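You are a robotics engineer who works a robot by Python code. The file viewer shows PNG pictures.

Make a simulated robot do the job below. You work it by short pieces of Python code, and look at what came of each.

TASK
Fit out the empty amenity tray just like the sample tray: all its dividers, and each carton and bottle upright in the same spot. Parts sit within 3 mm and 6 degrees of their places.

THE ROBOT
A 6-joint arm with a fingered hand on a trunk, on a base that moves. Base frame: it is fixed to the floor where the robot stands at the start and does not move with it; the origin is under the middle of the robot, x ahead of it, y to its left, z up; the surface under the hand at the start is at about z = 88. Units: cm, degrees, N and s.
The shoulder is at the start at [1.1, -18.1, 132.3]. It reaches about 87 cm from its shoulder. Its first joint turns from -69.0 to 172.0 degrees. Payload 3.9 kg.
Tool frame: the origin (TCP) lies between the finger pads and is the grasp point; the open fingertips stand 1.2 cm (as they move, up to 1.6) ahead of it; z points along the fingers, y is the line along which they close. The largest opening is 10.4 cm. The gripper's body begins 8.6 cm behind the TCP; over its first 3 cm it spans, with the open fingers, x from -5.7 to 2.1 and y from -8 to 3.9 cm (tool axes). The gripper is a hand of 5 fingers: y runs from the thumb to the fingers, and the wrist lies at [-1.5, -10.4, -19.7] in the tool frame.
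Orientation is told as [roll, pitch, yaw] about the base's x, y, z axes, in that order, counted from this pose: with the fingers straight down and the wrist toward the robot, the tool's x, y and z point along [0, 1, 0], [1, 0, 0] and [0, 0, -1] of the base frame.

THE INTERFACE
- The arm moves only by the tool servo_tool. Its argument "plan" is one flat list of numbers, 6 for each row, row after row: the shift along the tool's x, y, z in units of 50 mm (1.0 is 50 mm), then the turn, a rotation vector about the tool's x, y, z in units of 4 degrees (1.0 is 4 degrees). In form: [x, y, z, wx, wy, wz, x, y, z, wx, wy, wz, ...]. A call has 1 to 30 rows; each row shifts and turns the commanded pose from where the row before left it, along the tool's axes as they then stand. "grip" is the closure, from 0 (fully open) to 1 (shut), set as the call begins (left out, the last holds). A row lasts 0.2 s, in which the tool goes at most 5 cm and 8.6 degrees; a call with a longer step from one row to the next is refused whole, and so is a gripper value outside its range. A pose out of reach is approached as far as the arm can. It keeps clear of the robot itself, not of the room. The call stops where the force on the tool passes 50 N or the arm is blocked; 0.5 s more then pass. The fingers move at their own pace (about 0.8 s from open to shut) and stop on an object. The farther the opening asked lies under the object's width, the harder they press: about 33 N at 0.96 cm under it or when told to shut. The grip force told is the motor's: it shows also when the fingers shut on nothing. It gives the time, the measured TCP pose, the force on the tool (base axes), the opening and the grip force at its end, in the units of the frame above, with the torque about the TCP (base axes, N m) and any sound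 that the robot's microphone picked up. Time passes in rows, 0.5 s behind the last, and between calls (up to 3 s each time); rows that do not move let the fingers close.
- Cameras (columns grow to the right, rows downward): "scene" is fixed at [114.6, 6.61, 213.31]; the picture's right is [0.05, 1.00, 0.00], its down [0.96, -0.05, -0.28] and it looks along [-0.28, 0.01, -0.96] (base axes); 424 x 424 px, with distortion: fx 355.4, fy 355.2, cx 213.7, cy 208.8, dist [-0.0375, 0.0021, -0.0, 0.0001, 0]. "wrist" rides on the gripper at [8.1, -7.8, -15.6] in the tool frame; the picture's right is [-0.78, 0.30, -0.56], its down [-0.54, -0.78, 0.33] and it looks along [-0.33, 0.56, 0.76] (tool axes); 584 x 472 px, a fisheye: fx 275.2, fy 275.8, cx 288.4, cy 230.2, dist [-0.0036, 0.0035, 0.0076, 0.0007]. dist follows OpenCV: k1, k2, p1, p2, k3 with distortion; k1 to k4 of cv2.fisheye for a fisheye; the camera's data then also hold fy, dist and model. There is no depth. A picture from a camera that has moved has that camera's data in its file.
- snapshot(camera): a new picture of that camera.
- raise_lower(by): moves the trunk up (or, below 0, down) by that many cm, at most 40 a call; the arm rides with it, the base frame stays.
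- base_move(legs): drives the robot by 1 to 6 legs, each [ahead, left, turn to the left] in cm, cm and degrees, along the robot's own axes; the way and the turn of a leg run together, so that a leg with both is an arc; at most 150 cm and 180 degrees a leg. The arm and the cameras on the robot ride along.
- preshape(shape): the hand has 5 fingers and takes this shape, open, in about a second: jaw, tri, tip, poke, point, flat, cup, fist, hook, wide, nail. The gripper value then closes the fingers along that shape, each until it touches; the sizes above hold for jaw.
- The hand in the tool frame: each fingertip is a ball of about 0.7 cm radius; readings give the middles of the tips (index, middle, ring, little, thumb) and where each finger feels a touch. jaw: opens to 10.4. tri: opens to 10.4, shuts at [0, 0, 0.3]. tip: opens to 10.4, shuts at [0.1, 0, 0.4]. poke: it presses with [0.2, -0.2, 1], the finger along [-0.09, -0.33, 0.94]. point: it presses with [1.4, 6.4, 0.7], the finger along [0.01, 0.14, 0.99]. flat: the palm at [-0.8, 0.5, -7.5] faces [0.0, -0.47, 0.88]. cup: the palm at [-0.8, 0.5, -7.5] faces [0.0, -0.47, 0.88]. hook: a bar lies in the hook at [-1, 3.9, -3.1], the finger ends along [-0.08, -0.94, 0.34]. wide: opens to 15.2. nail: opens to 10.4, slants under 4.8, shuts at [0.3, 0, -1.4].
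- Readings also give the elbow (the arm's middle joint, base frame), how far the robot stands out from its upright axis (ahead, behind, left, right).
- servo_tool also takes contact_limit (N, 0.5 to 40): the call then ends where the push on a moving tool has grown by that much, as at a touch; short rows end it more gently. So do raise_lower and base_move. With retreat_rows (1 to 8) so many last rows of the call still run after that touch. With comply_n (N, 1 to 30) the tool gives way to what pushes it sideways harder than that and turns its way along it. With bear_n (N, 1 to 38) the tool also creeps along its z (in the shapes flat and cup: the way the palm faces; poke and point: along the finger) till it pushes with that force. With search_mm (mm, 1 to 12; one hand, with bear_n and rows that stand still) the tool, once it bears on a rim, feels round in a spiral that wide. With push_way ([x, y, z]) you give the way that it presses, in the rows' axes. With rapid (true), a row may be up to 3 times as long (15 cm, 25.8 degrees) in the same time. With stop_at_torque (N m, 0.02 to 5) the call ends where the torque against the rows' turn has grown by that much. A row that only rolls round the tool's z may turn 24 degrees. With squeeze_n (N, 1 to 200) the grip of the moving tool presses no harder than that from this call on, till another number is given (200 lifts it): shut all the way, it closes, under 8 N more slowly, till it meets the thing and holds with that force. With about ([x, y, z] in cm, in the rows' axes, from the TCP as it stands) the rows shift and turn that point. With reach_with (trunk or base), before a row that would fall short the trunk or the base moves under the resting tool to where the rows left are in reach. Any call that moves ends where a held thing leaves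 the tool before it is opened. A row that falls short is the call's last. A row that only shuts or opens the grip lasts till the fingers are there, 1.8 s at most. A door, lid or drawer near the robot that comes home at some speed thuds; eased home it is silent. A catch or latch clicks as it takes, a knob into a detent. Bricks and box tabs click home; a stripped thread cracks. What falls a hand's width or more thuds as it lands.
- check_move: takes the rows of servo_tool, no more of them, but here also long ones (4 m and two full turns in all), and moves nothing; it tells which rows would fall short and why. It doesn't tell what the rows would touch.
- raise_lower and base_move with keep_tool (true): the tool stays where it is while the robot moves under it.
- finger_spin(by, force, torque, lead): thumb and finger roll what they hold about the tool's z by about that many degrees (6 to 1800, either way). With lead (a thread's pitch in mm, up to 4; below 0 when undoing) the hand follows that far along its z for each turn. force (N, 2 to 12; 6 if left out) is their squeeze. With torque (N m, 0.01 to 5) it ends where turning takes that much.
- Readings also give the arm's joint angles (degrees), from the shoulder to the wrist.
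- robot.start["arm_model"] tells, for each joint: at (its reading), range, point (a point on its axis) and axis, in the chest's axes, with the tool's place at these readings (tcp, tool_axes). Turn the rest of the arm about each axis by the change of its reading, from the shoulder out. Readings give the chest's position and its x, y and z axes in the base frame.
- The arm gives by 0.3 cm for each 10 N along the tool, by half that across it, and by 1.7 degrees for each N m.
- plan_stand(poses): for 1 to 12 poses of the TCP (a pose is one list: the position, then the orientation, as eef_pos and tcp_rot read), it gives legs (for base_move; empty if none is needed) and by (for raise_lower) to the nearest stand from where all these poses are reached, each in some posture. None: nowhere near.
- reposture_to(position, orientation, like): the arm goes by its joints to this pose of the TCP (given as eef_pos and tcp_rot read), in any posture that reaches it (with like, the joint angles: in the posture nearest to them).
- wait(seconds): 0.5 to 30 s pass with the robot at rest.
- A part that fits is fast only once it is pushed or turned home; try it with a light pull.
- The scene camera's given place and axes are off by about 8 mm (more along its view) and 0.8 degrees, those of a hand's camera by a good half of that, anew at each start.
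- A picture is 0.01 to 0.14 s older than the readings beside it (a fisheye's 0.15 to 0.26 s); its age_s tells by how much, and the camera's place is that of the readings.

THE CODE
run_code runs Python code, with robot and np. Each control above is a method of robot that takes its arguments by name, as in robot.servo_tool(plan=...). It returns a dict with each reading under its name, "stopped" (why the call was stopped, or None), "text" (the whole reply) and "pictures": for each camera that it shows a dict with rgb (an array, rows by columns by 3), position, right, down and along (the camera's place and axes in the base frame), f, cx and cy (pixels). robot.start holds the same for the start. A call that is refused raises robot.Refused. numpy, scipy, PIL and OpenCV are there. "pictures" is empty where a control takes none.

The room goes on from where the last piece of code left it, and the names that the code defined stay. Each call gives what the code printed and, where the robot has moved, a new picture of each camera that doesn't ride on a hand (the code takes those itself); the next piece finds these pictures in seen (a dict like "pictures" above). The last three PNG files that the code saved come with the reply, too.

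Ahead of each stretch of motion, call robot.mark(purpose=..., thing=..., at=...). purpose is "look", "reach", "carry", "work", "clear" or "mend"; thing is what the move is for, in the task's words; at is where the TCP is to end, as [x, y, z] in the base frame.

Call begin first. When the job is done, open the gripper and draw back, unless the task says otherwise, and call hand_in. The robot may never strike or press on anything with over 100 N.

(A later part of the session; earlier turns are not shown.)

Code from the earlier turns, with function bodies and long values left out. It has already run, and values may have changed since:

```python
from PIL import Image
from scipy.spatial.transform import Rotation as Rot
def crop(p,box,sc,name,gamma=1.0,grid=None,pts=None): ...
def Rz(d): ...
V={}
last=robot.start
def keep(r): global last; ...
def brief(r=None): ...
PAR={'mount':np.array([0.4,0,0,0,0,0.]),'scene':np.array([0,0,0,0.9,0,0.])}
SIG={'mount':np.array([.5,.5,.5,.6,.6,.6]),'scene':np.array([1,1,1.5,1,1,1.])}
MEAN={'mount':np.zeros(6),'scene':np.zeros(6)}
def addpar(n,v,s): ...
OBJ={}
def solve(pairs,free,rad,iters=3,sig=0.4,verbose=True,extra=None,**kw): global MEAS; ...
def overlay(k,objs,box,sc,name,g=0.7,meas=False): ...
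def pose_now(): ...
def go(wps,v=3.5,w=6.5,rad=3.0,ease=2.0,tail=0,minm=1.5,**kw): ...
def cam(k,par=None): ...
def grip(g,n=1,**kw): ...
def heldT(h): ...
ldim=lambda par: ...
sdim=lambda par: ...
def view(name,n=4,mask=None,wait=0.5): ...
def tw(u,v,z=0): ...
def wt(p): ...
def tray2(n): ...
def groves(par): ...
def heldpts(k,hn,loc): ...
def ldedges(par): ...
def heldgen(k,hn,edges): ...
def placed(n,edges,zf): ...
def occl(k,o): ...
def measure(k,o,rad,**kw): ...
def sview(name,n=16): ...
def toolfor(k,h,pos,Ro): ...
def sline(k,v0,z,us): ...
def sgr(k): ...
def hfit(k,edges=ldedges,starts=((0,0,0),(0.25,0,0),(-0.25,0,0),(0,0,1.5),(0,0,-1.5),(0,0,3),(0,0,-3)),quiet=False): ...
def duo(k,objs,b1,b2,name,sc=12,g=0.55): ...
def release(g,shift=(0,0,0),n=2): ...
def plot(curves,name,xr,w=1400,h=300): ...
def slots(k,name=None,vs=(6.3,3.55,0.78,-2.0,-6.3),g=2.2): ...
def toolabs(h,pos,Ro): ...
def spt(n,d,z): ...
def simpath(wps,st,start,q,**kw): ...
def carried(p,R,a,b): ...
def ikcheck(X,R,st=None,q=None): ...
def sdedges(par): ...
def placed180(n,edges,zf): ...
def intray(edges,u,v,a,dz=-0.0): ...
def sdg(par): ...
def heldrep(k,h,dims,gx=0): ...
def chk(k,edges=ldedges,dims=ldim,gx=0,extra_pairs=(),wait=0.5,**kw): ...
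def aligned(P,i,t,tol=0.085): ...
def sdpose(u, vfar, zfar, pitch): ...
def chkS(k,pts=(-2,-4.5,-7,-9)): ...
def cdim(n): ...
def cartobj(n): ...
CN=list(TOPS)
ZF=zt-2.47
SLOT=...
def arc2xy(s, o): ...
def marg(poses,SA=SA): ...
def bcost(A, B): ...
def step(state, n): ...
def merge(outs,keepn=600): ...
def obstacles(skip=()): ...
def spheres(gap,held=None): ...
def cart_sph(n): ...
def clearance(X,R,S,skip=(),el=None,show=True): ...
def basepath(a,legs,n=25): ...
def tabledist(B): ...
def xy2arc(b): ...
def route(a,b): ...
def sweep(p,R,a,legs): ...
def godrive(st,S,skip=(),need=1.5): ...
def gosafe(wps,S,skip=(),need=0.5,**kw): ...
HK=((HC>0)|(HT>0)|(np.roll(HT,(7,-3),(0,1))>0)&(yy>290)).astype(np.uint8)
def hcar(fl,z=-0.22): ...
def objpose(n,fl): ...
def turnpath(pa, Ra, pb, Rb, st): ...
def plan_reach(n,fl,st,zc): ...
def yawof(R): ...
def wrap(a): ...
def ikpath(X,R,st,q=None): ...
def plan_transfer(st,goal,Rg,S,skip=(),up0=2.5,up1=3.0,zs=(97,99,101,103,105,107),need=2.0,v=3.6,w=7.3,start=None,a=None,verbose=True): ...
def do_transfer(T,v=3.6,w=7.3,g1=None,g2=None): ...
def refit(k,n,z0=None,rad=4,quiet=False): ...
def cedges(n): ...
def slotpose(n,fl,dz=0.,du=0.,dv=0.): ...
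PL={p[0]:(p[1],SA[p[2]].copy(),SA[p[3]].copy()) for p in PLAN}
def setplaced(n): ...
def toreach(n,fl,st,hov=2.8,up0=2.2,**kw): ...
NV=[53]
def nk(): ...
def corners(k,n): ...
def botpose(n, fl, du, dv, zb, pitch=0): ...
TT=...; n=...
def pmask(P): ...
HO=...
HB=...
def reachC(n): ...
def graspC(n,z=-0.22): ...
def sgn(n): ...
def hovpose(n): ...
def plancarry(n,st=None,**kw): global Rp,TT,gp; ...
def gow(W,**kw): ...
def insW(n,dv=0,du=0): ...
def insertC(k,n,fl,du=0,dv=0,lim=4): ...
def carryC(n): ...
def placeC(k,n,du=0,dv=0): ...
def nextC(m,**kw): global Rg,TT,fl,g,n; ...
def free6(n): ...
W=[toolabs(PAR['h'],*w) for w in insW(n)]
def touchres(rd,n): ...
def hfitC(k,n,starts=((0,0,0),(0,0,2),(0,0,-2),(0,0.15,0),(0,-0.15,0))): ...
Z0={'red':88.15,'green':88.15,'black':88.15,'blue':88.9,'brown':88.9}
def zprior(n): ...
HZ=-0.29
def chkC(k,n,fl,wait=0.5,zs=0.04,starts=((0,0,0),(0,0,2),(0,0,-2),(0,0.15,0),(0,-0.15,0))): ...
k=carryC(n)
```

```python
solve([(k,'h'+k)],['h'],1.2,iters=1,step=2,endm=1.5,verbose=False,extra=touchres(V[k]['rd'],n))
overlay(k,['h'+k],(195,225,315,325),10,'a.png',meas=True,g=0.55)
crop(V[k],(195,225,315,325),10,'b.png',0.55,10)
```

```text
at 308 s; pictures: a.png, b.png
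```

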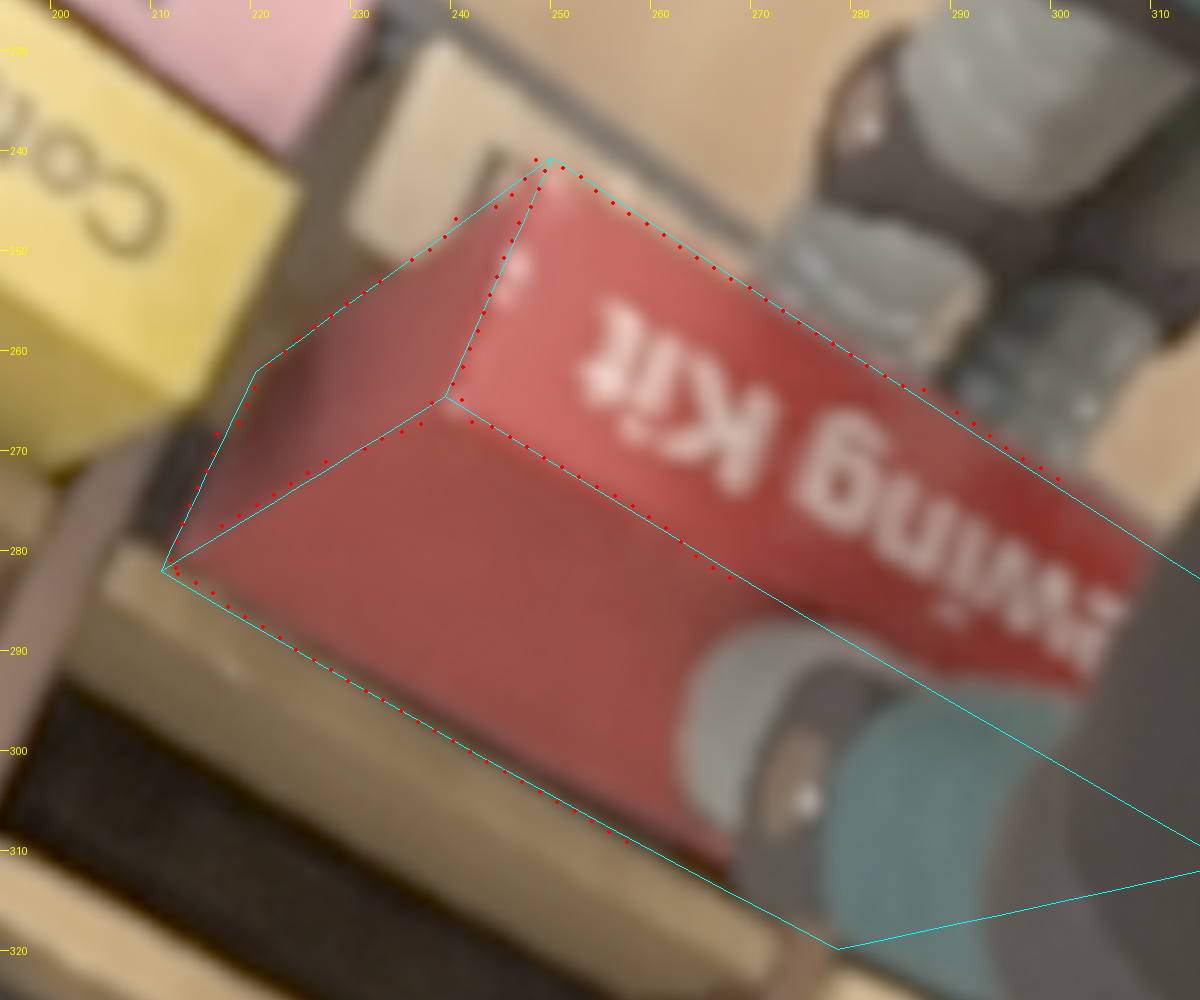

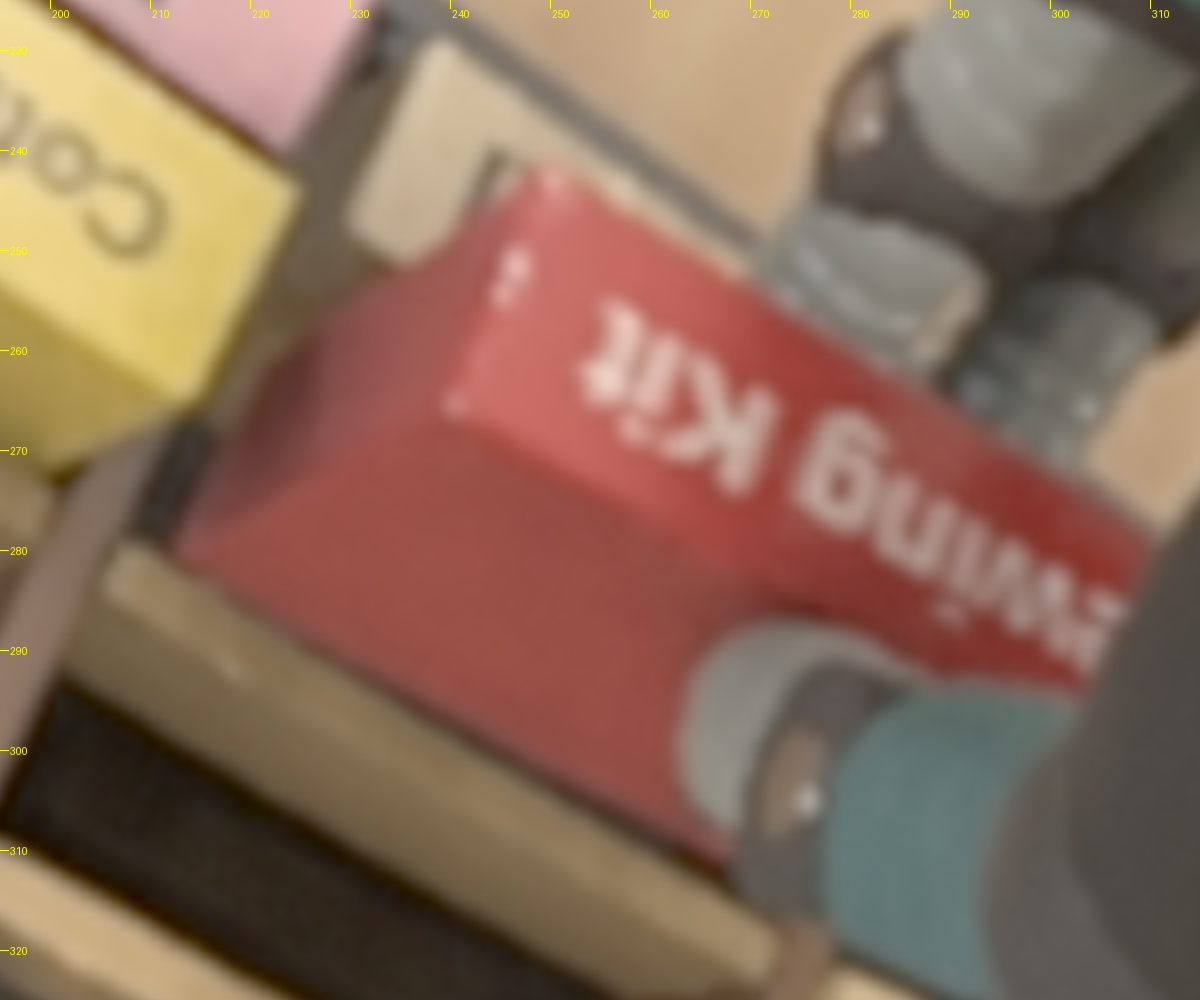

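```python
def hlocal(k,n,h0,sel=None):
    PAR['h']=np.array(h0,float);MEAN['h']=PAR['h'].copy();MEAN['h'][2]=HZ;SIG['h']=np.array([.15,.1,.04,1.5,2,2]);ex=touchres(V[k]['rd'],n);OBJ['h'+k]=heldgen(k,'h',cedges(n))
    r=solve([(k,'h'+k)],['h'],0.9,iters=3,step=2,endm=1.5,verbose=False,extra=ex,sel=sel)[k,'h'+k];m=MEAS[k,'h'+k]
    print(k,'local h',PAR['h'].round(2),'n',len(r),'mad %.2f'%np.median(np.abs(r)),int((np.exp(-(r/0.4)**2)*np.minimum(m[:,6],12)).sum()))
hlocal(k,n,[-0.01,-0.14,-0.29,0.15,0.1,0.99]);corners(k,n)
overlay(k,['h'+k],(195,225,315,325),10,'a.png',meas=True,g=0.55)
```

```text
w77 local h [-0.   -0.12 -0.26  0.47  0.13  0.67] n 115 mad 0.27 769
   [[-3.38, -1.28, 92.05], [-3.4, 0.69, 92.04]]
   [[3.5, -1.2, 92.66], [3.48, 0.77, 92.65]]
at 308 s; pictures: a.png
```

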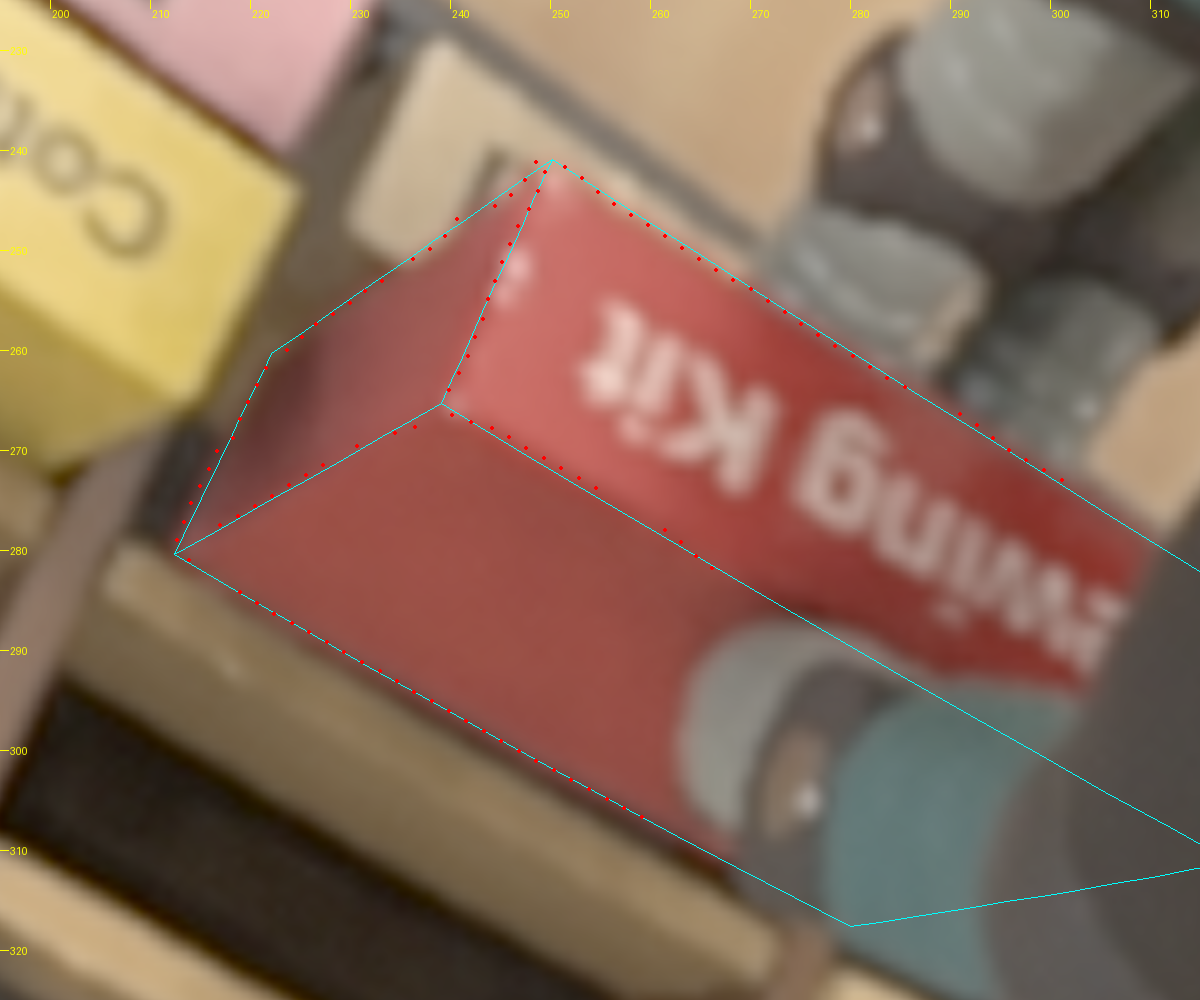

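```python
def chkL(k,n,wait=0.5):
    fl=PL[n][0];view(k,mask=HB,wait=wait);hlocal(k,n,PAR['h']);V[k]['occ']=occl(k,'h'+k)|HK
    for m in CN:
        if m!=n and np.abs(wt(np.r_[PAR[m][:2],0])[:2]).max()<11: V[k]['occ']|=occl(k,m)
    SIG['v_'+k][:]=[.15,.15,.1,.1,.1,.3]
    res=solve([(k,'tray')],['v_'+k],2,iters=3,step=3,endm=1.5,verbose=False);r=res[k,'tray'];print('  view',PAR['v_'+k].round(2),len(r),'mad %.2f'%np.median(np.abs(r)),'F',last.get('mean force'))
    t,Rl=heldT(PAR['h']);c=cam(k);Rw=c['R']@Rl;H=cdim(n)(PAR)[2];top=c['tcp']+c['R']@t;bot=top-H*Rw[:,2]
    e=np.degrees(Rot.from_matrix(Rz(PAR['tray'][2]).T@Rw@Rz(180+fl).T).as_rotvec())
    o=np.r_[SLOT[n],0];print('  top',(wt(top)-o).round(2),'bottom',(wt(bot)-o).round(2),'tilt about u,v / yaw',e.round(1));corners(k,n)
    return wt(bot)-o,e
gow([toolfor(k,PAR['h'],*insW(n)[0])])
k=nk();chkL(k,n);overlay(k,['h'+k,'D2','E1','E2'],(195,225,315,325),10,'a.png',g=0.55)
```

```text
t 308.4 pos [83.14, 16.01, 97.1] rot [-5.2, -0.1, 102.2] F [0.5, 0.3, -0.2] M [0.02, 0.01, -0.01] gap 1.5 gf 10.1 q [54.0, -5.9, 0.0, 32.5, -40.4, -93.5, 91.7] base [147.45, 0.42, -169.2]  
   margin 9 off [-0.    0.02 -0.03]
w78 local h [ 0.   -0.12 -0.27  0.95  0.07  0.5 ] n 114 mad 0.27 767
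  view [ 0.1  -0.15 -0.    0.02  0.01  0.14] 436 mad 0.14 F [0.26, -0.13, -0.15]
  top [-0.33  0.02 97.36] bottom [ 0.14 -0.05 92.13] tilt about u,v / yaw [-0.8 -5.1  0.3]
   [[-3.3, -1.05, 91.84], [-3.3, 0.92, 91.81]]
   [[3.59, -1.01, 92.45], [3.58, 0.96, 92.43]]
at 309 s; pictures: scene, a.png
```

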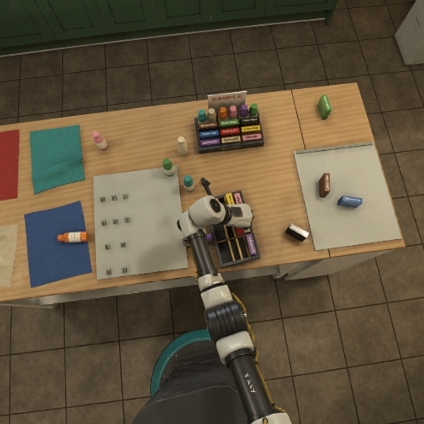

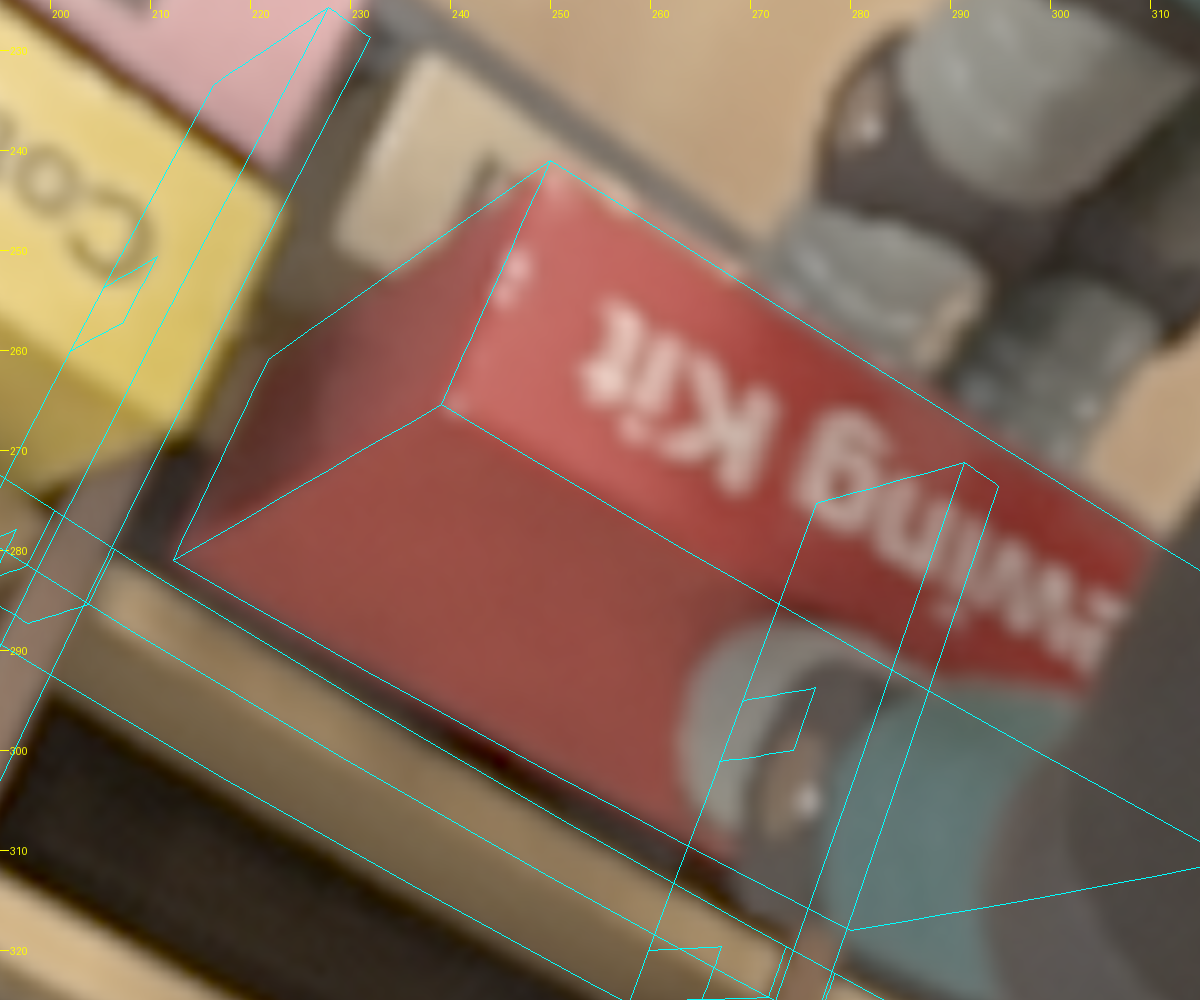

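```python
def placeC(k,n,du=0,dv=0,i0=0):
    r=gow([toolfor(k,PAR['h'],*w) for w in insW(n,dv,du)[i0:]],contact_limit=4);k=nk();b_,e=chkL(k,n)
    overlay(k,['h'+k,'tray'],(160,190,380,350),5,'a.png')
    if b_[2]>ZF+0.36: print('NOT DOWN');return False
    robot.mark(purpose='clear',thing=n+' carton',at=[float(x) for x in pose_now()[0]+[0,0,3]])
    release(0.72);setplaced(n)
    k=nk();view(k,mask=HO,wait=0);overlay(k,[m for m in CN if np.abs(wt(np.r_[PAR[m][:2],0])[:2]).max()<11]+['tray'],(120,170,380,350),4,'b.png');return True
PAR['h'][3]=0.6
if placeC(k,n,i0=1): nextC('blue')
```

```text
t 311.0 pos [83.52, 15.98, 94.12] rot [0.0, -0.7, 101.8] F [0.4, -1.5, 1.7] M [0.0, 0.0, 0.04] gap 1.38 gf 9.9 q [48.1, -6.2, 0.0, 37.6, -41.8, -89.1, 95.7] base [147.45, 0.42, -169.2]  
   margin 8 off [ 0.07 -0.14  0.14]
w79 local h [ 0.05 -0.11 -0.27  1.22  0.25 -0.7 ] n 89 mad 0.14 716
  view [ 0.13 -0.11 -0.    0.01  0.17 -0.02] 515 mad 0.15 F [-0.27, -1.06, 1.56]
  top [-0.03 -0.03 94.34] bottom [-0.06 -0.09 89.09] tilt about u,v / yaw [-0.6  0.3  0.9]
   [[-3.5, -1.13, 89.12], [-3.53, 0.84, 89.1]]
   [[3.41, -1.02, 89.08], [3.38, 0.95, 89.06]]
t 313.0 pos [83.49, 15.75, 94.17] rot [0.0, -0.7, 101.9] F [0.8, -5.6, 4.5] M [0.05, -0.04, 0.0] gap 2.99 gf 0.0 q [48.4, -6.3, 0.0, 37.2, -41.7, -89.0, 95.8] base [147.46, 0.41, -169.2]  
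   touch [[0.46, 2.17, 1.11], [-1.3, 2.15, 1.14], None, None, None]
   transfer z,t,fw,margin,clear,rows (99, 1.0, 0, 17, 2.0, 12, 2) legs [[-25.0, -51.0, 41.0]]
[(array([83.4, 15.8, 97.5]), array([ -0.,  -1., 102.])), (array([98.9, 44.4, 99. ]), array([  0.,   0., 128.])), (array([76.7, 56.9, 97.9]), array([  0.,   0., 169.])), (array([76.7, 56.9, 96.9]), array([  0.,   0., 169.]))]
at 313 s; pictures: scene, a.png, b.png
```

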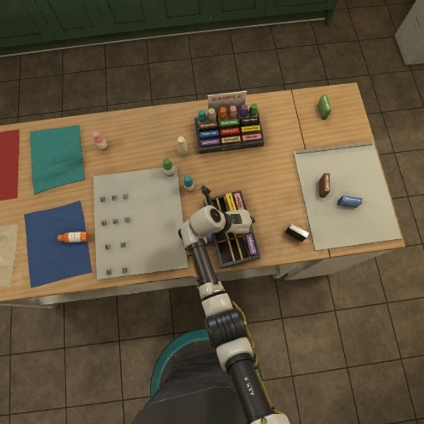

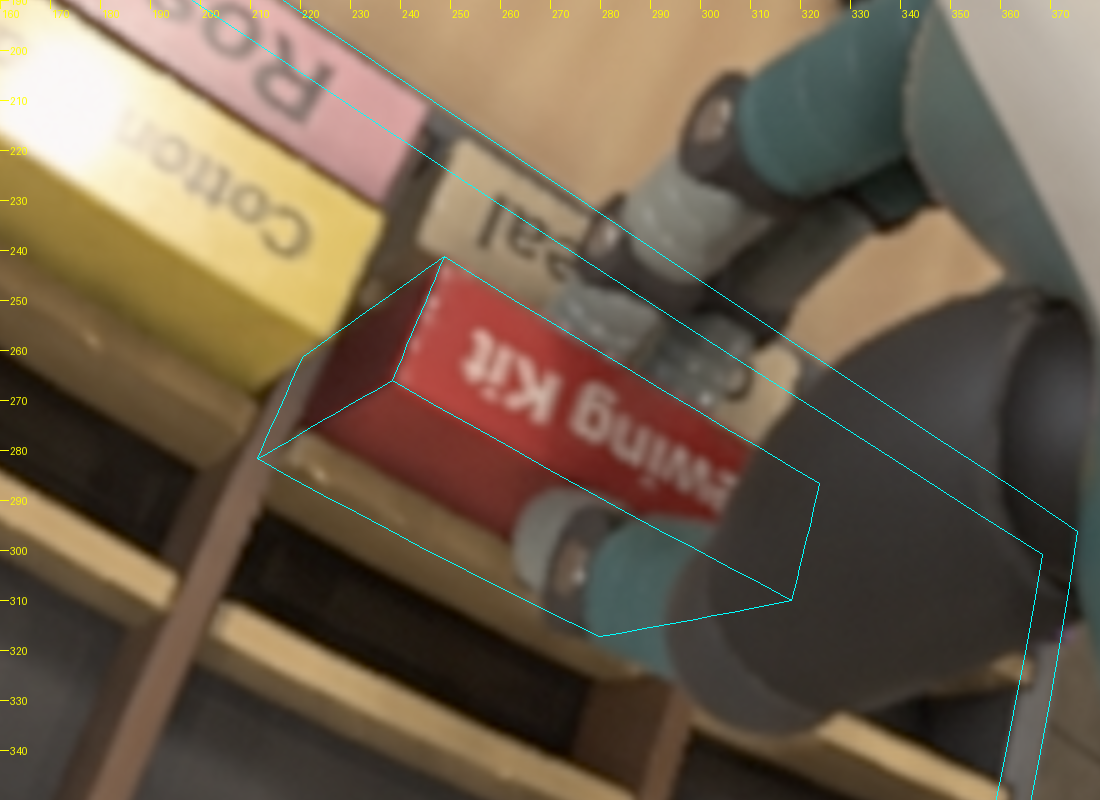

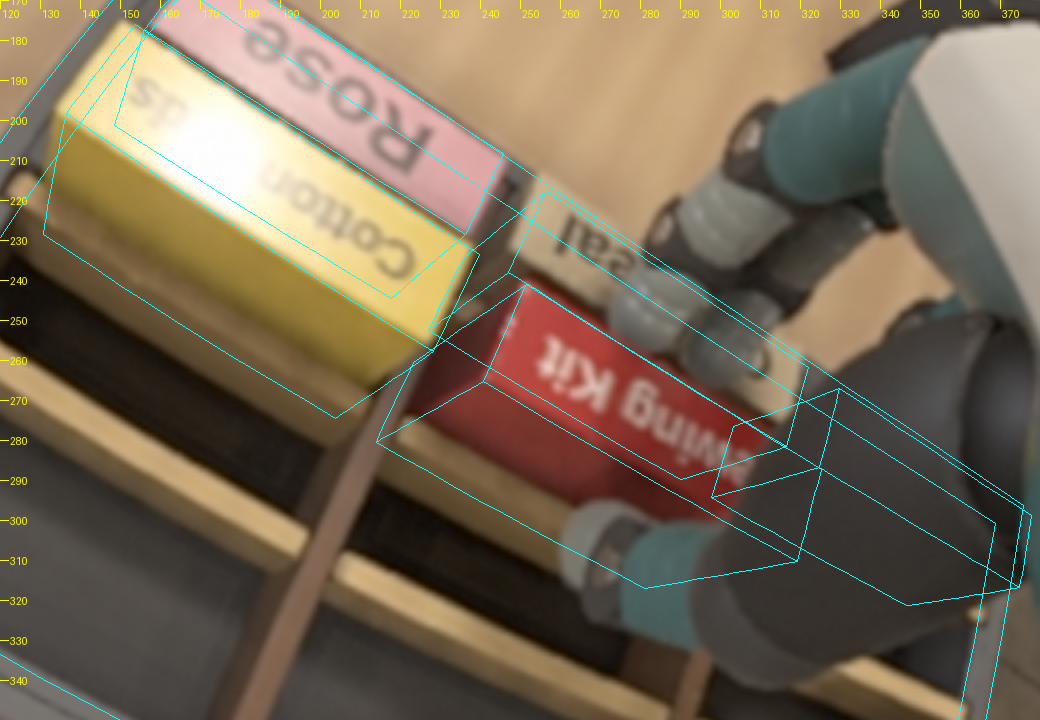

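```python
print(reachC(n))
sview('s80');t0=PAR['tray'].copy()
a_=crop(V['s47'],(195,180,275,275),9,None,0.7,10);b_=crop(V['s80'],(195,180,275,275),9,None,0.7,10)
I=Image.new('RGB',(1440,855));I.paste(a_,(0,0));I.paste(b_,(720,0));I.save('b.png')
print(SIG['tray']);MEAN['tray']=t0.copy()
solve([('s80','tray')],['tray'],1.5,step=2);print(PAR['tray']-t0);PAR['tray']=t0.copy()
```

```text
t 316.7 pos [99.06, 44.53, 98.9] rot [0.1, -0.3, 127.5] F [0.1, 0.3, -0.2] M [0.0, 0.01, -0.01] gap 2.95 gf 0.1 q [-3.7, 49.0, 0.0, 107.1, 13.1, -87.7, 74.4] base [147.45, 0.42, -169.2]  
   rows 12 margin 16 off [ 0.2   0.18 -0.1 ] [ 0.18  0.26 -0.15]
t 321.5 pos [76.34, 56.43, 99.01] rot [0.0, -0.3, 169.0] F [-0.1, -1.2, -0.2] M [0.01, -0.01, -0.02] gap 2.95 gf 0.0 q [-3.7, 48.9, 0.0, 107.4, 13.0, -87.9, 74.5] base [142.25, 55.33, -127.5]  
t 322.3 pos [76.76, 56.76, 96.75] rot [-0.1, -0.3, 169.0] F [-0.3, 0.2, 0.0] M [0.01, 0.03, 0.01] gap 3.75 gf 0.0 q [-5.6, 47.2, 0.0, 105.7, 11.0, -84.9, 74.7] base [142.26, 55.31, -127.5]  
   rows 2 margin 29 off [ 0.08 -0.18 -0.12] [0.16 0.28 0.15]
   blue [76.77 56.87 78.83 89.1 ] d [ 0.06 -0.07 -0.01  0.06] n 131 good 107 mad 0.14
True
[1. 1. 2.]
n 203 mad px 0.16
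  tray [83.88 13.66 11.73] +- [0.03 0.02 0.19]
[-0.13 -0.07  0.15]
at 323 s; pictures: scene, a.png, b.png
```

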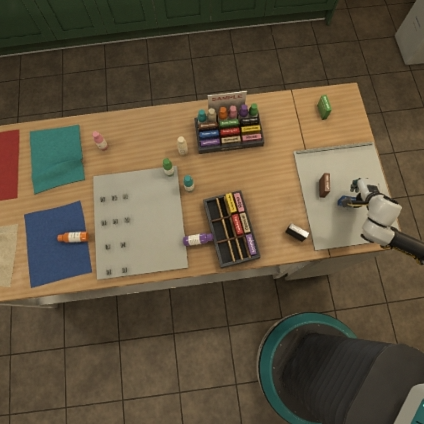

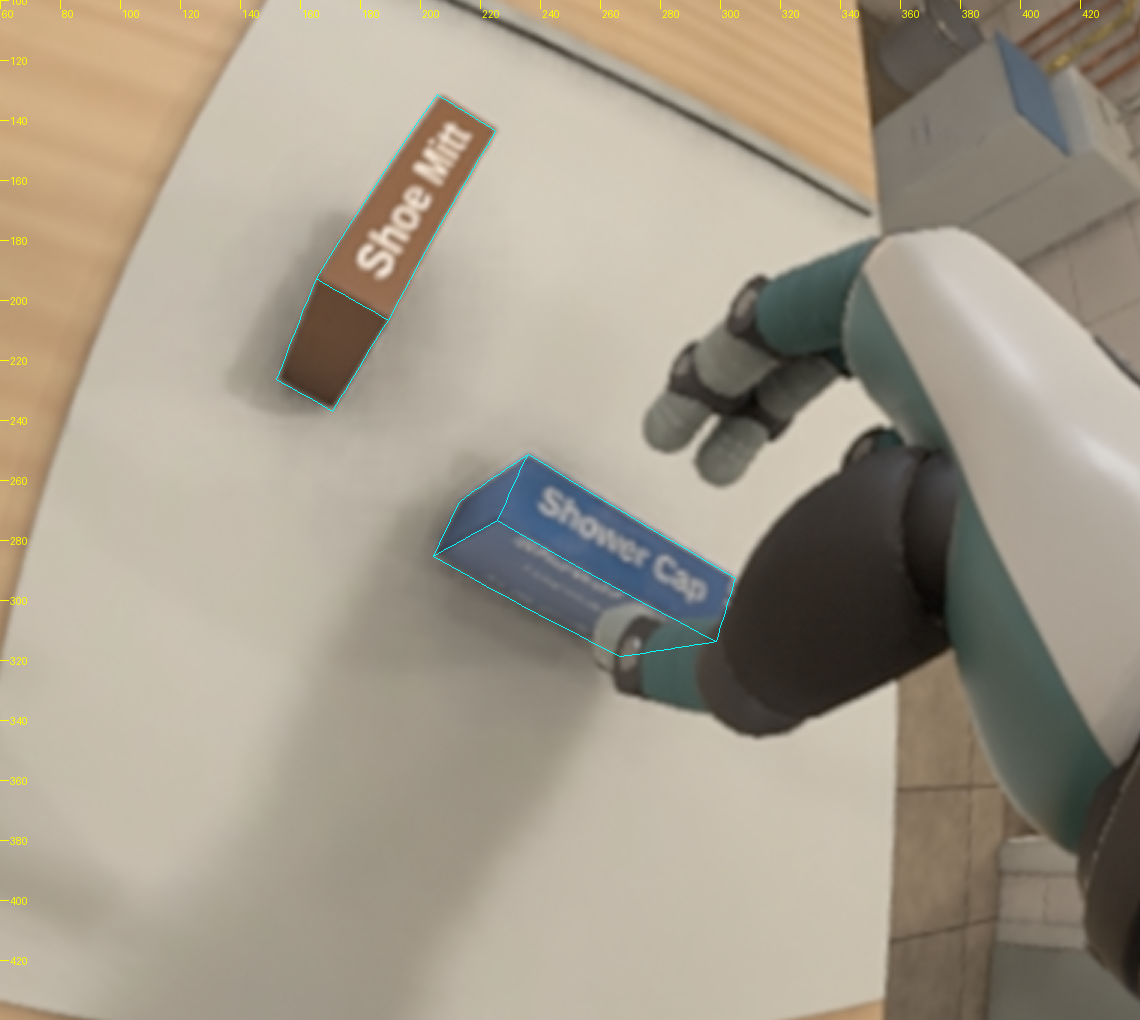

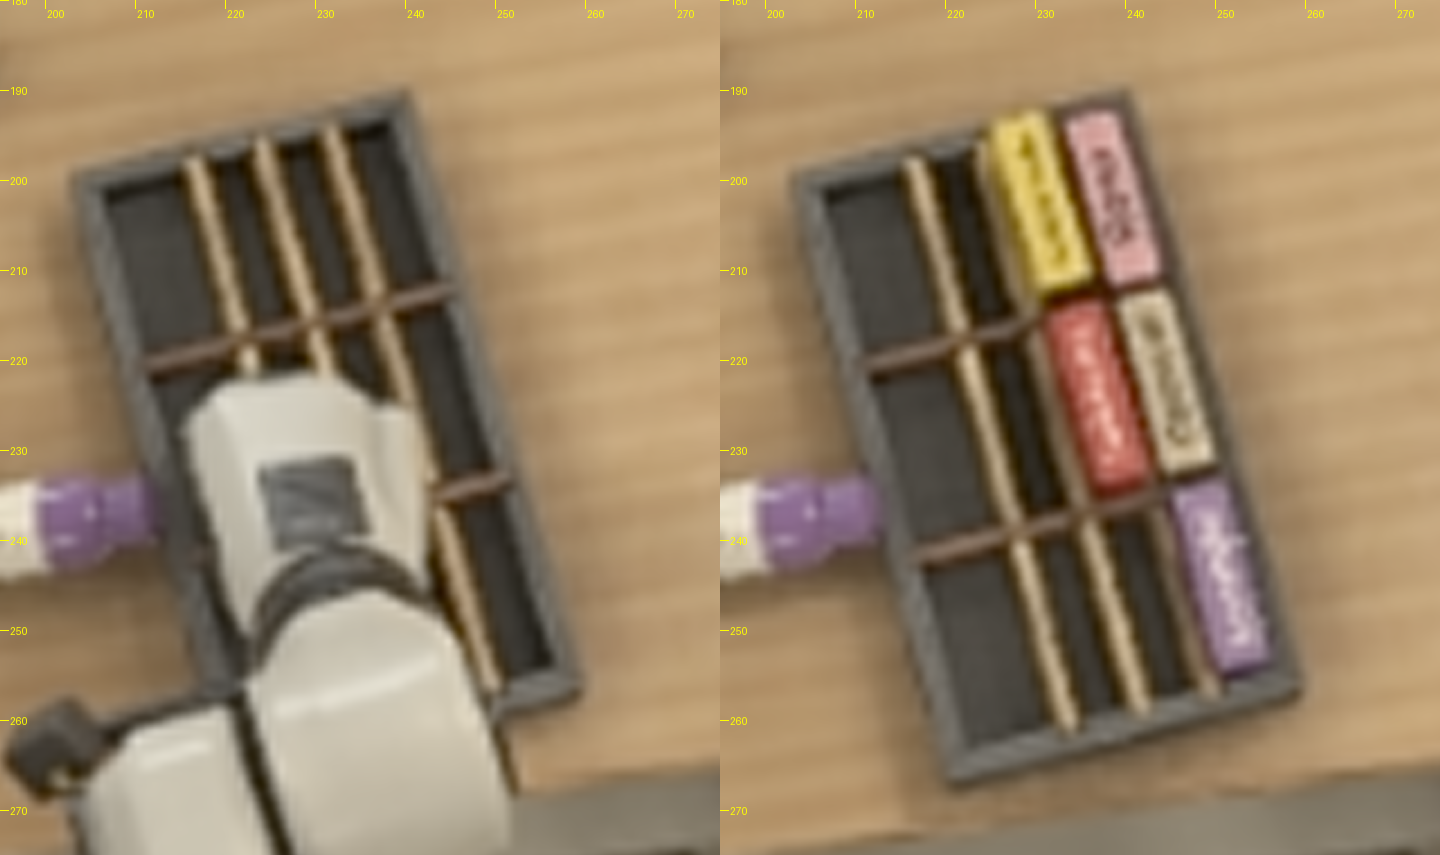

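```python
Z0.update(blue=88.97,brown=88.92)
def refit(k,n,z0=None,rad=4,quiet=False):
    old=PAR[n].copy();MEAN[n]=old.copy();SIG[n]=np.array([.5,.5,4,.04]);MEAN[n][3]=z0 or Z0.get(n,old[3])
    solve([(k,n)],[n],rad,iters=2,step=3,verbose=False);r=solve([(k,n)],[n],1.5,iters=2,step=2,verbose=False)[k,n]
    good=(np.abs(r)<0.5).sum();print('  ',n,PAR[n].round(2),'d',(PAR[n]-old).round(2),'n',len(r),'good',good,'mad %.2f'%np.median(np.abs(r)))
    return good>45 and np.median(np.abs(r))<0.38 and np.abs(PAR[n]-old)[:2].max()<0.8
def graspC(n,z=-0.1):
    global HZ
    fl=PL[n][0];g,Rg=toolabs(hcar(fl,z),*objpose(n,fl));assert clearance(g[None],Rg[None],spheres(3.8),(n,))>0.8
    r=go([(g,Rg)],v=1.2,contact_limit=5);assert not r['stopped']
    k=nk();view(k,mask=HO);ok=refit(k,n,rad=3);c=cam(k);t=c['R'].T@(objpose(n,fl)[0]-c['tcp']);print('top centre in tool',t.round(2))
    assert abs(t[1])<0.4 and abs(t[0])<0.6 and -0.45<t[2]<0.03,'off'
    r=grip(1.0,n=1,squeeze_n=10);k=nk();view(k,mask=HB);addpar('h',[t[0],-0.1,zprior(n),0,0,-1],[.2,.2,.07,3,3,4]);print('zprior %.2f'%zprior(n))
    hfitC(k,n,((0,0,0),(0,0,3),(0,0,-3),(0,0.2,0),(0,-0.2,0)));HZ=PAR['h'][2]
    overlay(k,['h'+k],(190,210,330,340),8,'b.png',meas=True);assert 1.2<last['finger_gap']<2.1
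refit('w%d'%NV[0],n,rad=2)
graspC(n,-0.1)
plancarry(n)
W=[toolabs(PAR['h'],*w) for w in insW(n)];print(ikpath(np.array([x for x,r in W]),np.array([r for x,r in W]),TT[5])[1].round(0))
```

```text
blue [76.72 56.9  78.98 88.99] d [-0.05  0.04  0.15 -0.12] n 134 good 104 mad 0.19
   clear [(3.7, 'mat2', 0, 9), (4.7, 'table', 0, 9), (6.5, 'brown', 0, 2)]
t 324.5 pos [76.72, 56.9, 94.24] rot [0.0, 0.2, 169.1] F [0.4, 0.4, 0.5] M [-0.01, 0.0, 0.0] gap 3.75 gf 0.0 q [-5.3, 44.0, 0.0, 101.9, 8.6, -81.7, 73.0] base [142.26, 55.31, -127.5]  
   rows 5 margin 31 off [ 0.03 -0.01  0.1 ] [-0.04 -0.2   0.12]
   blue [76.73 56.92 78.96 88.99] d [ 0.01  0.01 -0.03  0.  ] n 145 good 110 mad 0.22
top centre in tool [ 0.05 -0.07 -0.03]
t 326.4 pos [76.69, 56.92, 94.26] rot [0.0, 0.2, 169.1] F [-0.9, 1.2, 0.5] M [0.02, 0.02, 0.02] gap 1.41 gf 10.2 q [-5.4, 44.1, 0.0, 101.9, 8.6, -81.7, 73.1] base [142.26, 55.31, -127.5]  
   tips [[0.8, 1.46, 0.41], [-0.86, 1.58, 0.35], [-2.47, -0.69, -5.53], [-3.7, -0.78, -6.16], [-0.01, -1.67, 0.27]] ['touch: [[0.89, 0.94, 0.42], [-0.83, 0.98, 0.36], -, -, [0.02, -1.02, 0.33]]']
zprior 0.01
w83 h [ 0.03  0.07  0.03  1.54  0.25 -0.69] n 121 mad 0.20 [879, 884, 884, 684, 336] touch res [0.6 0.6 0.6]
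   transfer z,t,fw,margin,clear,rows (103, 0.5, 0, 25, 2.7, 0, 21) legs []
[(array([ 76.7,  57. , 101.5]), array([ -0.,   0., 169.])), (array([ 84.1,  37.3, 103. ]), array([   0.,    0., -135.])), (array([ 91.6,  17.6, 101.5]), array([ -5.,  -2., -79.])), (array([91.6, 17.6, 97.7]), array([ -5.,  -2., -79.]))]
[25. 25. 25. 25. 25. 26. 26. 26. 26. 26.]
at 327 s; pictures: scene, b.png
```

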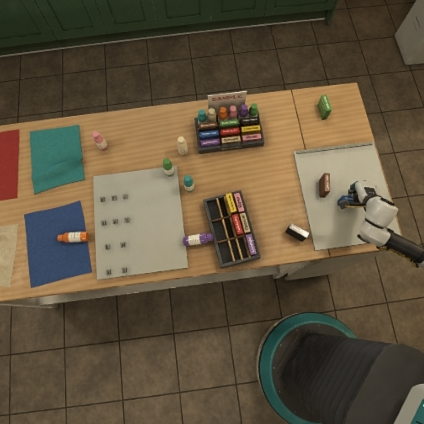

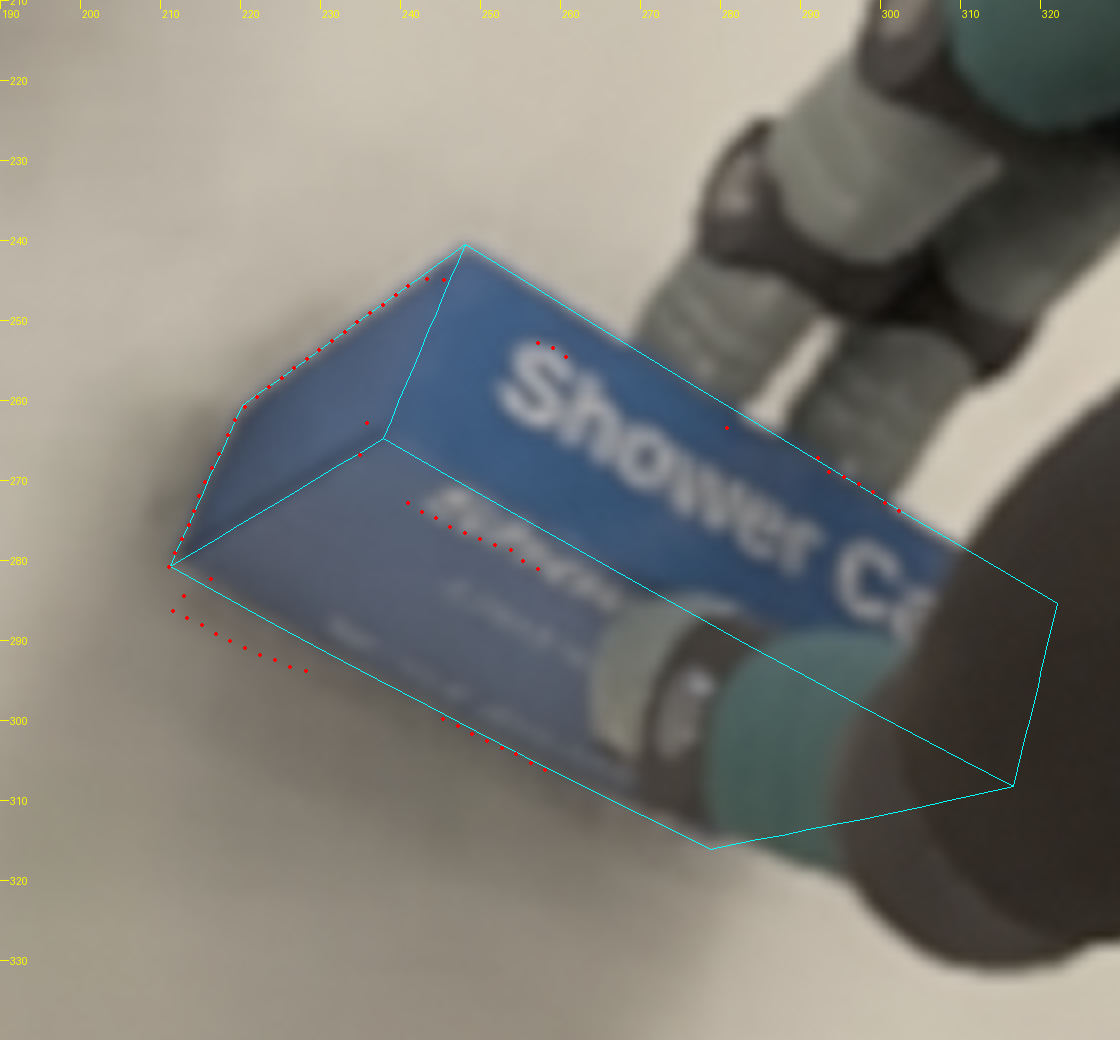

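```python
def carryC(n):
    fl=PL[n][0];robot.mark(purpose='carry',thing=n+' carton',at=[float(x) for x in toolabs(PAR['h'],*slotpose(n,fl))[0]])
    do_transfer(TT);k=nk();o=chkL(k,n);overlay(k,['h'+k,'tray','D1','D2','D3','E1','E2'],(130,160,400,380),4,'a.png');overlay(k,['h'+k],(195,225,315,325),9,'b.png',meas=True,g=0.55);return k
k=carryC(n)
```

```text
t 332.0 pos [91.49, 17.46, 97.69] rot [-5.1, -1.9, -79.0] F [-0.2, 0.3, 0.8] M [0.0, -0.01, -0.02] gap 1.27 gf 9.4 q [37.0, 1.6, 0.0, 76.6, 26.7, -83.3, -46.8] base [142.27, 55.31, -127.5]  
   rows 21 margin 25 off [-0.07 -0.1  -0.04] [-0.27 -0.2  -0.03]
w84 local h [ 0.04  0.    0.01 -0.12  0.34 -0.51] n 123 mad 0.25 827
  view [-0.02 -0.08  0.03  0.    0.03 -0.01] 347 mad 0.22 F [-0.02, 0.01, -0.15]
  top [ 0.17 -0.08 97.75] bottom [-0.27 -0.25 92.52] tilt about u,v / yaw [-1.9  4.9 -0.2]
   [[3.17, 0.71, 92.2], [3.17, -1.26, 92.26]]
   [[-3.71, 0.75, 92.78], [-3.71, -1.22, 92.85]]
at 333 s; pictures: scene, a.png, b.png
```

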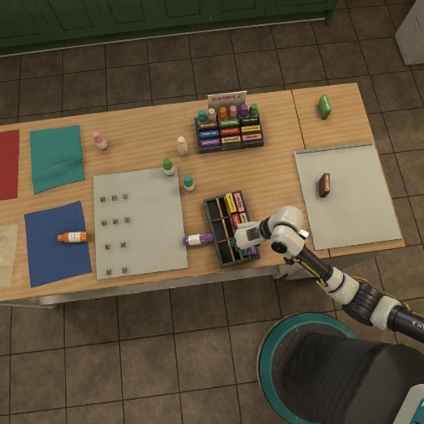

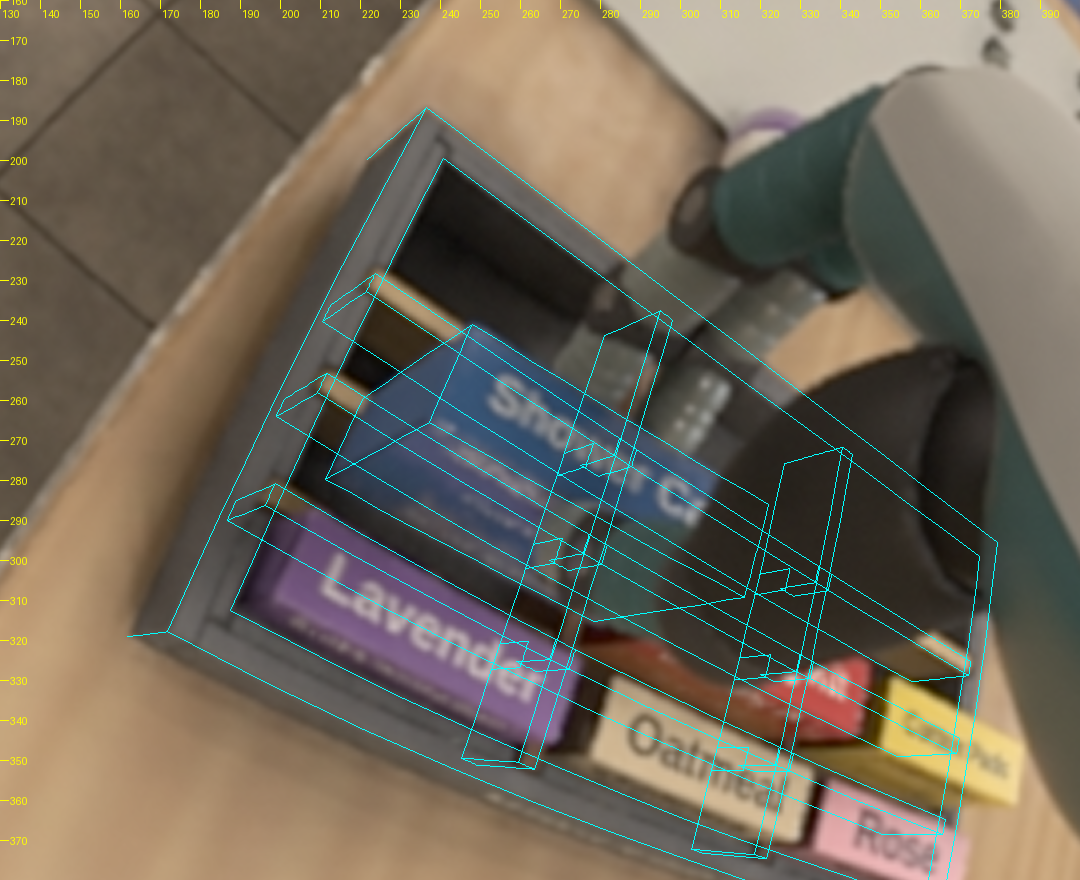

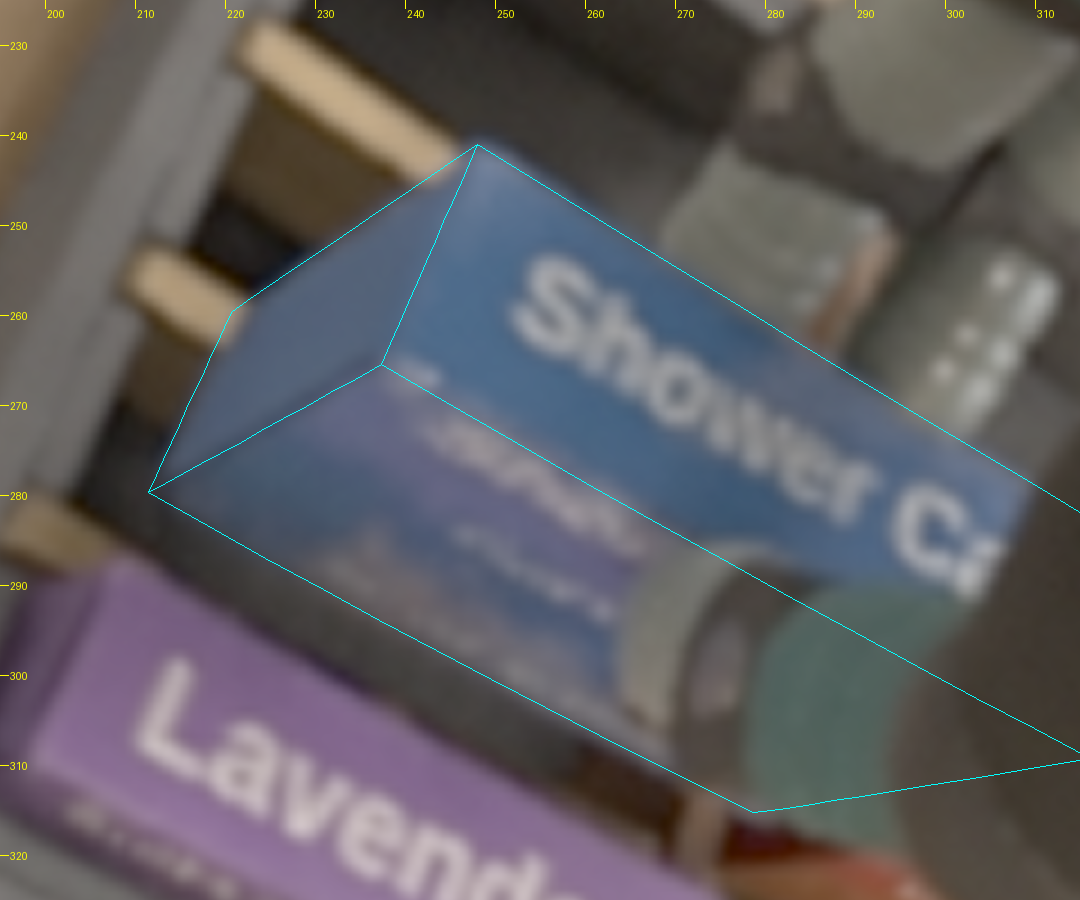

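```python
def placeC(k,n,du=0,dv=0,i0=0):
    r=gow([toolfor(k,PAR['h'],*w) for w in insW(n,dv,du)[i0:]],contact_limit=4);k=nk();b_,e=chkL(k,n)
    overlay(k,['h'+k,'tray'],(160,190,380,350),5,'a.png')
    if b_[2]>ZF+0.36 or 'stopped in row %d'%(10-i0) not in (r['stopped'] or 'stopped in row %d'%(10-i0)): print('NOT DOWN');return False
    robot.mark(purpose='clear',thing=n+' carton',at=[float(x) for x in pose_now()[0]+[0,0,3]])
    r=keep(robot.servo_tool(plan=[0.]*6+[0,0,-0.06,0,0,0],grip=0.73));brief();print(r.get('touch'));setplaced(n)
    k=nk();view(k,mask=HO,wait=0);overlay(k,[m for m in CN if np.abs(wt(np.r_[PAR[m][:2],0])[:2]).max()<11]+['tray'],(120,170,380,380),4,'b.png');return True
def lineup(k,n):
    gow([toolfor(k,PAR['h'],*insW(n)[0])]);k=nk();b_,e=chkL(k,n);overlay(k,['h'+k],(195,225,315,325),9,'a.png',g=0.55)
    return k,abs(b_[1])<0.16 and abs(b_[0]+0.13*sgn(n))<0.2 and abs(e[2])<2.5
k,ok=lineup(k,n)
if ok and placeC(k,n,i0=1): nextC('brown')
```

```text
t 333.3 pos [91.66, 17.51, 97.4] rot [-5.2, 0.3, -79.0] F [-0.2, 0.2, 0.0] M [0.04, -0.01, -0.01] gap 1.27 gf 9.9 q [37.6, 0.6, 0.0, 75.4, 24.3, -84.1, -46.9] base [142.27, 55.31, -127.5]  
   margin 24 off [ 0.07 -0.06  0.06]
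w85 local h [ 0.03 -0.02  0.04 -0.24  0.28 -0.08] n 122 mad 0.22 900
  view [-0.02 -0.07  0.03 -0.01  0.06  0.  ] 348 mad 0.21 F [0.47, -0.13, -0.19]
  top [ 0.33  0.03 97.37] bottom [-0.13  0.05 92.14] tilt about u,v / yaw [ 0.2  5.  -0.5]
   [[3.32, 1.01, 91.84], [3.31, -0.97, 91.84]]
   [[-3.56, 1.06, 92.44], [-3.58, -0.91, 92.44]]
t 336.2 pos [91.1, 17.39, 94.38] rot [-0.4, 0.0, -78.5] F [-0.6, 0.9, 2.5] M [0.06, -0.05, 0.0] gap 1.34 gf 9.4 q [40.1, 2.5, 0.0, 65.8, 29.6, -80.9, -48.7] base [142.26, 55.31, -127.5]  
   margin 24 off [-0.17 -0.09  0.12]
w86 local h [-0.   -0.02  0.02 -0.23  0.93  0.99] n 95 mad 0.26 614
  view [ 0.05 -0.06 -0.04  0.04  0.03  0.01] 360 mad 0.21 F [-0.55, -0.34, 2.04]
  top [-0.13 -0.01 94.34] bottom [-0.09 -0.02 89.09] tilt about u,v / yaw [-0.1 -0.5 -1.1]
   [[3.39, 0.9, 89.11], [3.35, -1.07, 89.12]]
   [[-3.52, 1.03, 89.06], [-3.56, -0.94, 89.06]]
t 338.2 pos [91.13, 17.41, 94.62] rot [-0.4, 0.1, -78.5] F [-0.3, 0.2, 0.5] M [-0.01, 0.01, 0.01] gap 2.93 gf 0.1 q [40.0, 2.4, 0.0, 66.3, 29.4, -81.3, -48.5] base [142.27, 55.31, -127.5]  
None
   transfer z,t,fw,margin,clear,rows (99, 0.5, 0, 26, 2.1, 0, 14) legs []
[(array([91.2, 17.3, 97.5]), array([ -0.,   0., -78.])), (array([80.7, 32.9, 99. ]), array([  0.,   0., -88.])), (array([70.3, 48.5, 99.1]), array([  0.,   0., -97.])), (array([70.3, 48.5, 98.1]), array([  0.,   0., -97.]))]
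at 338 s; pictures: scene, a.png, b.png
```

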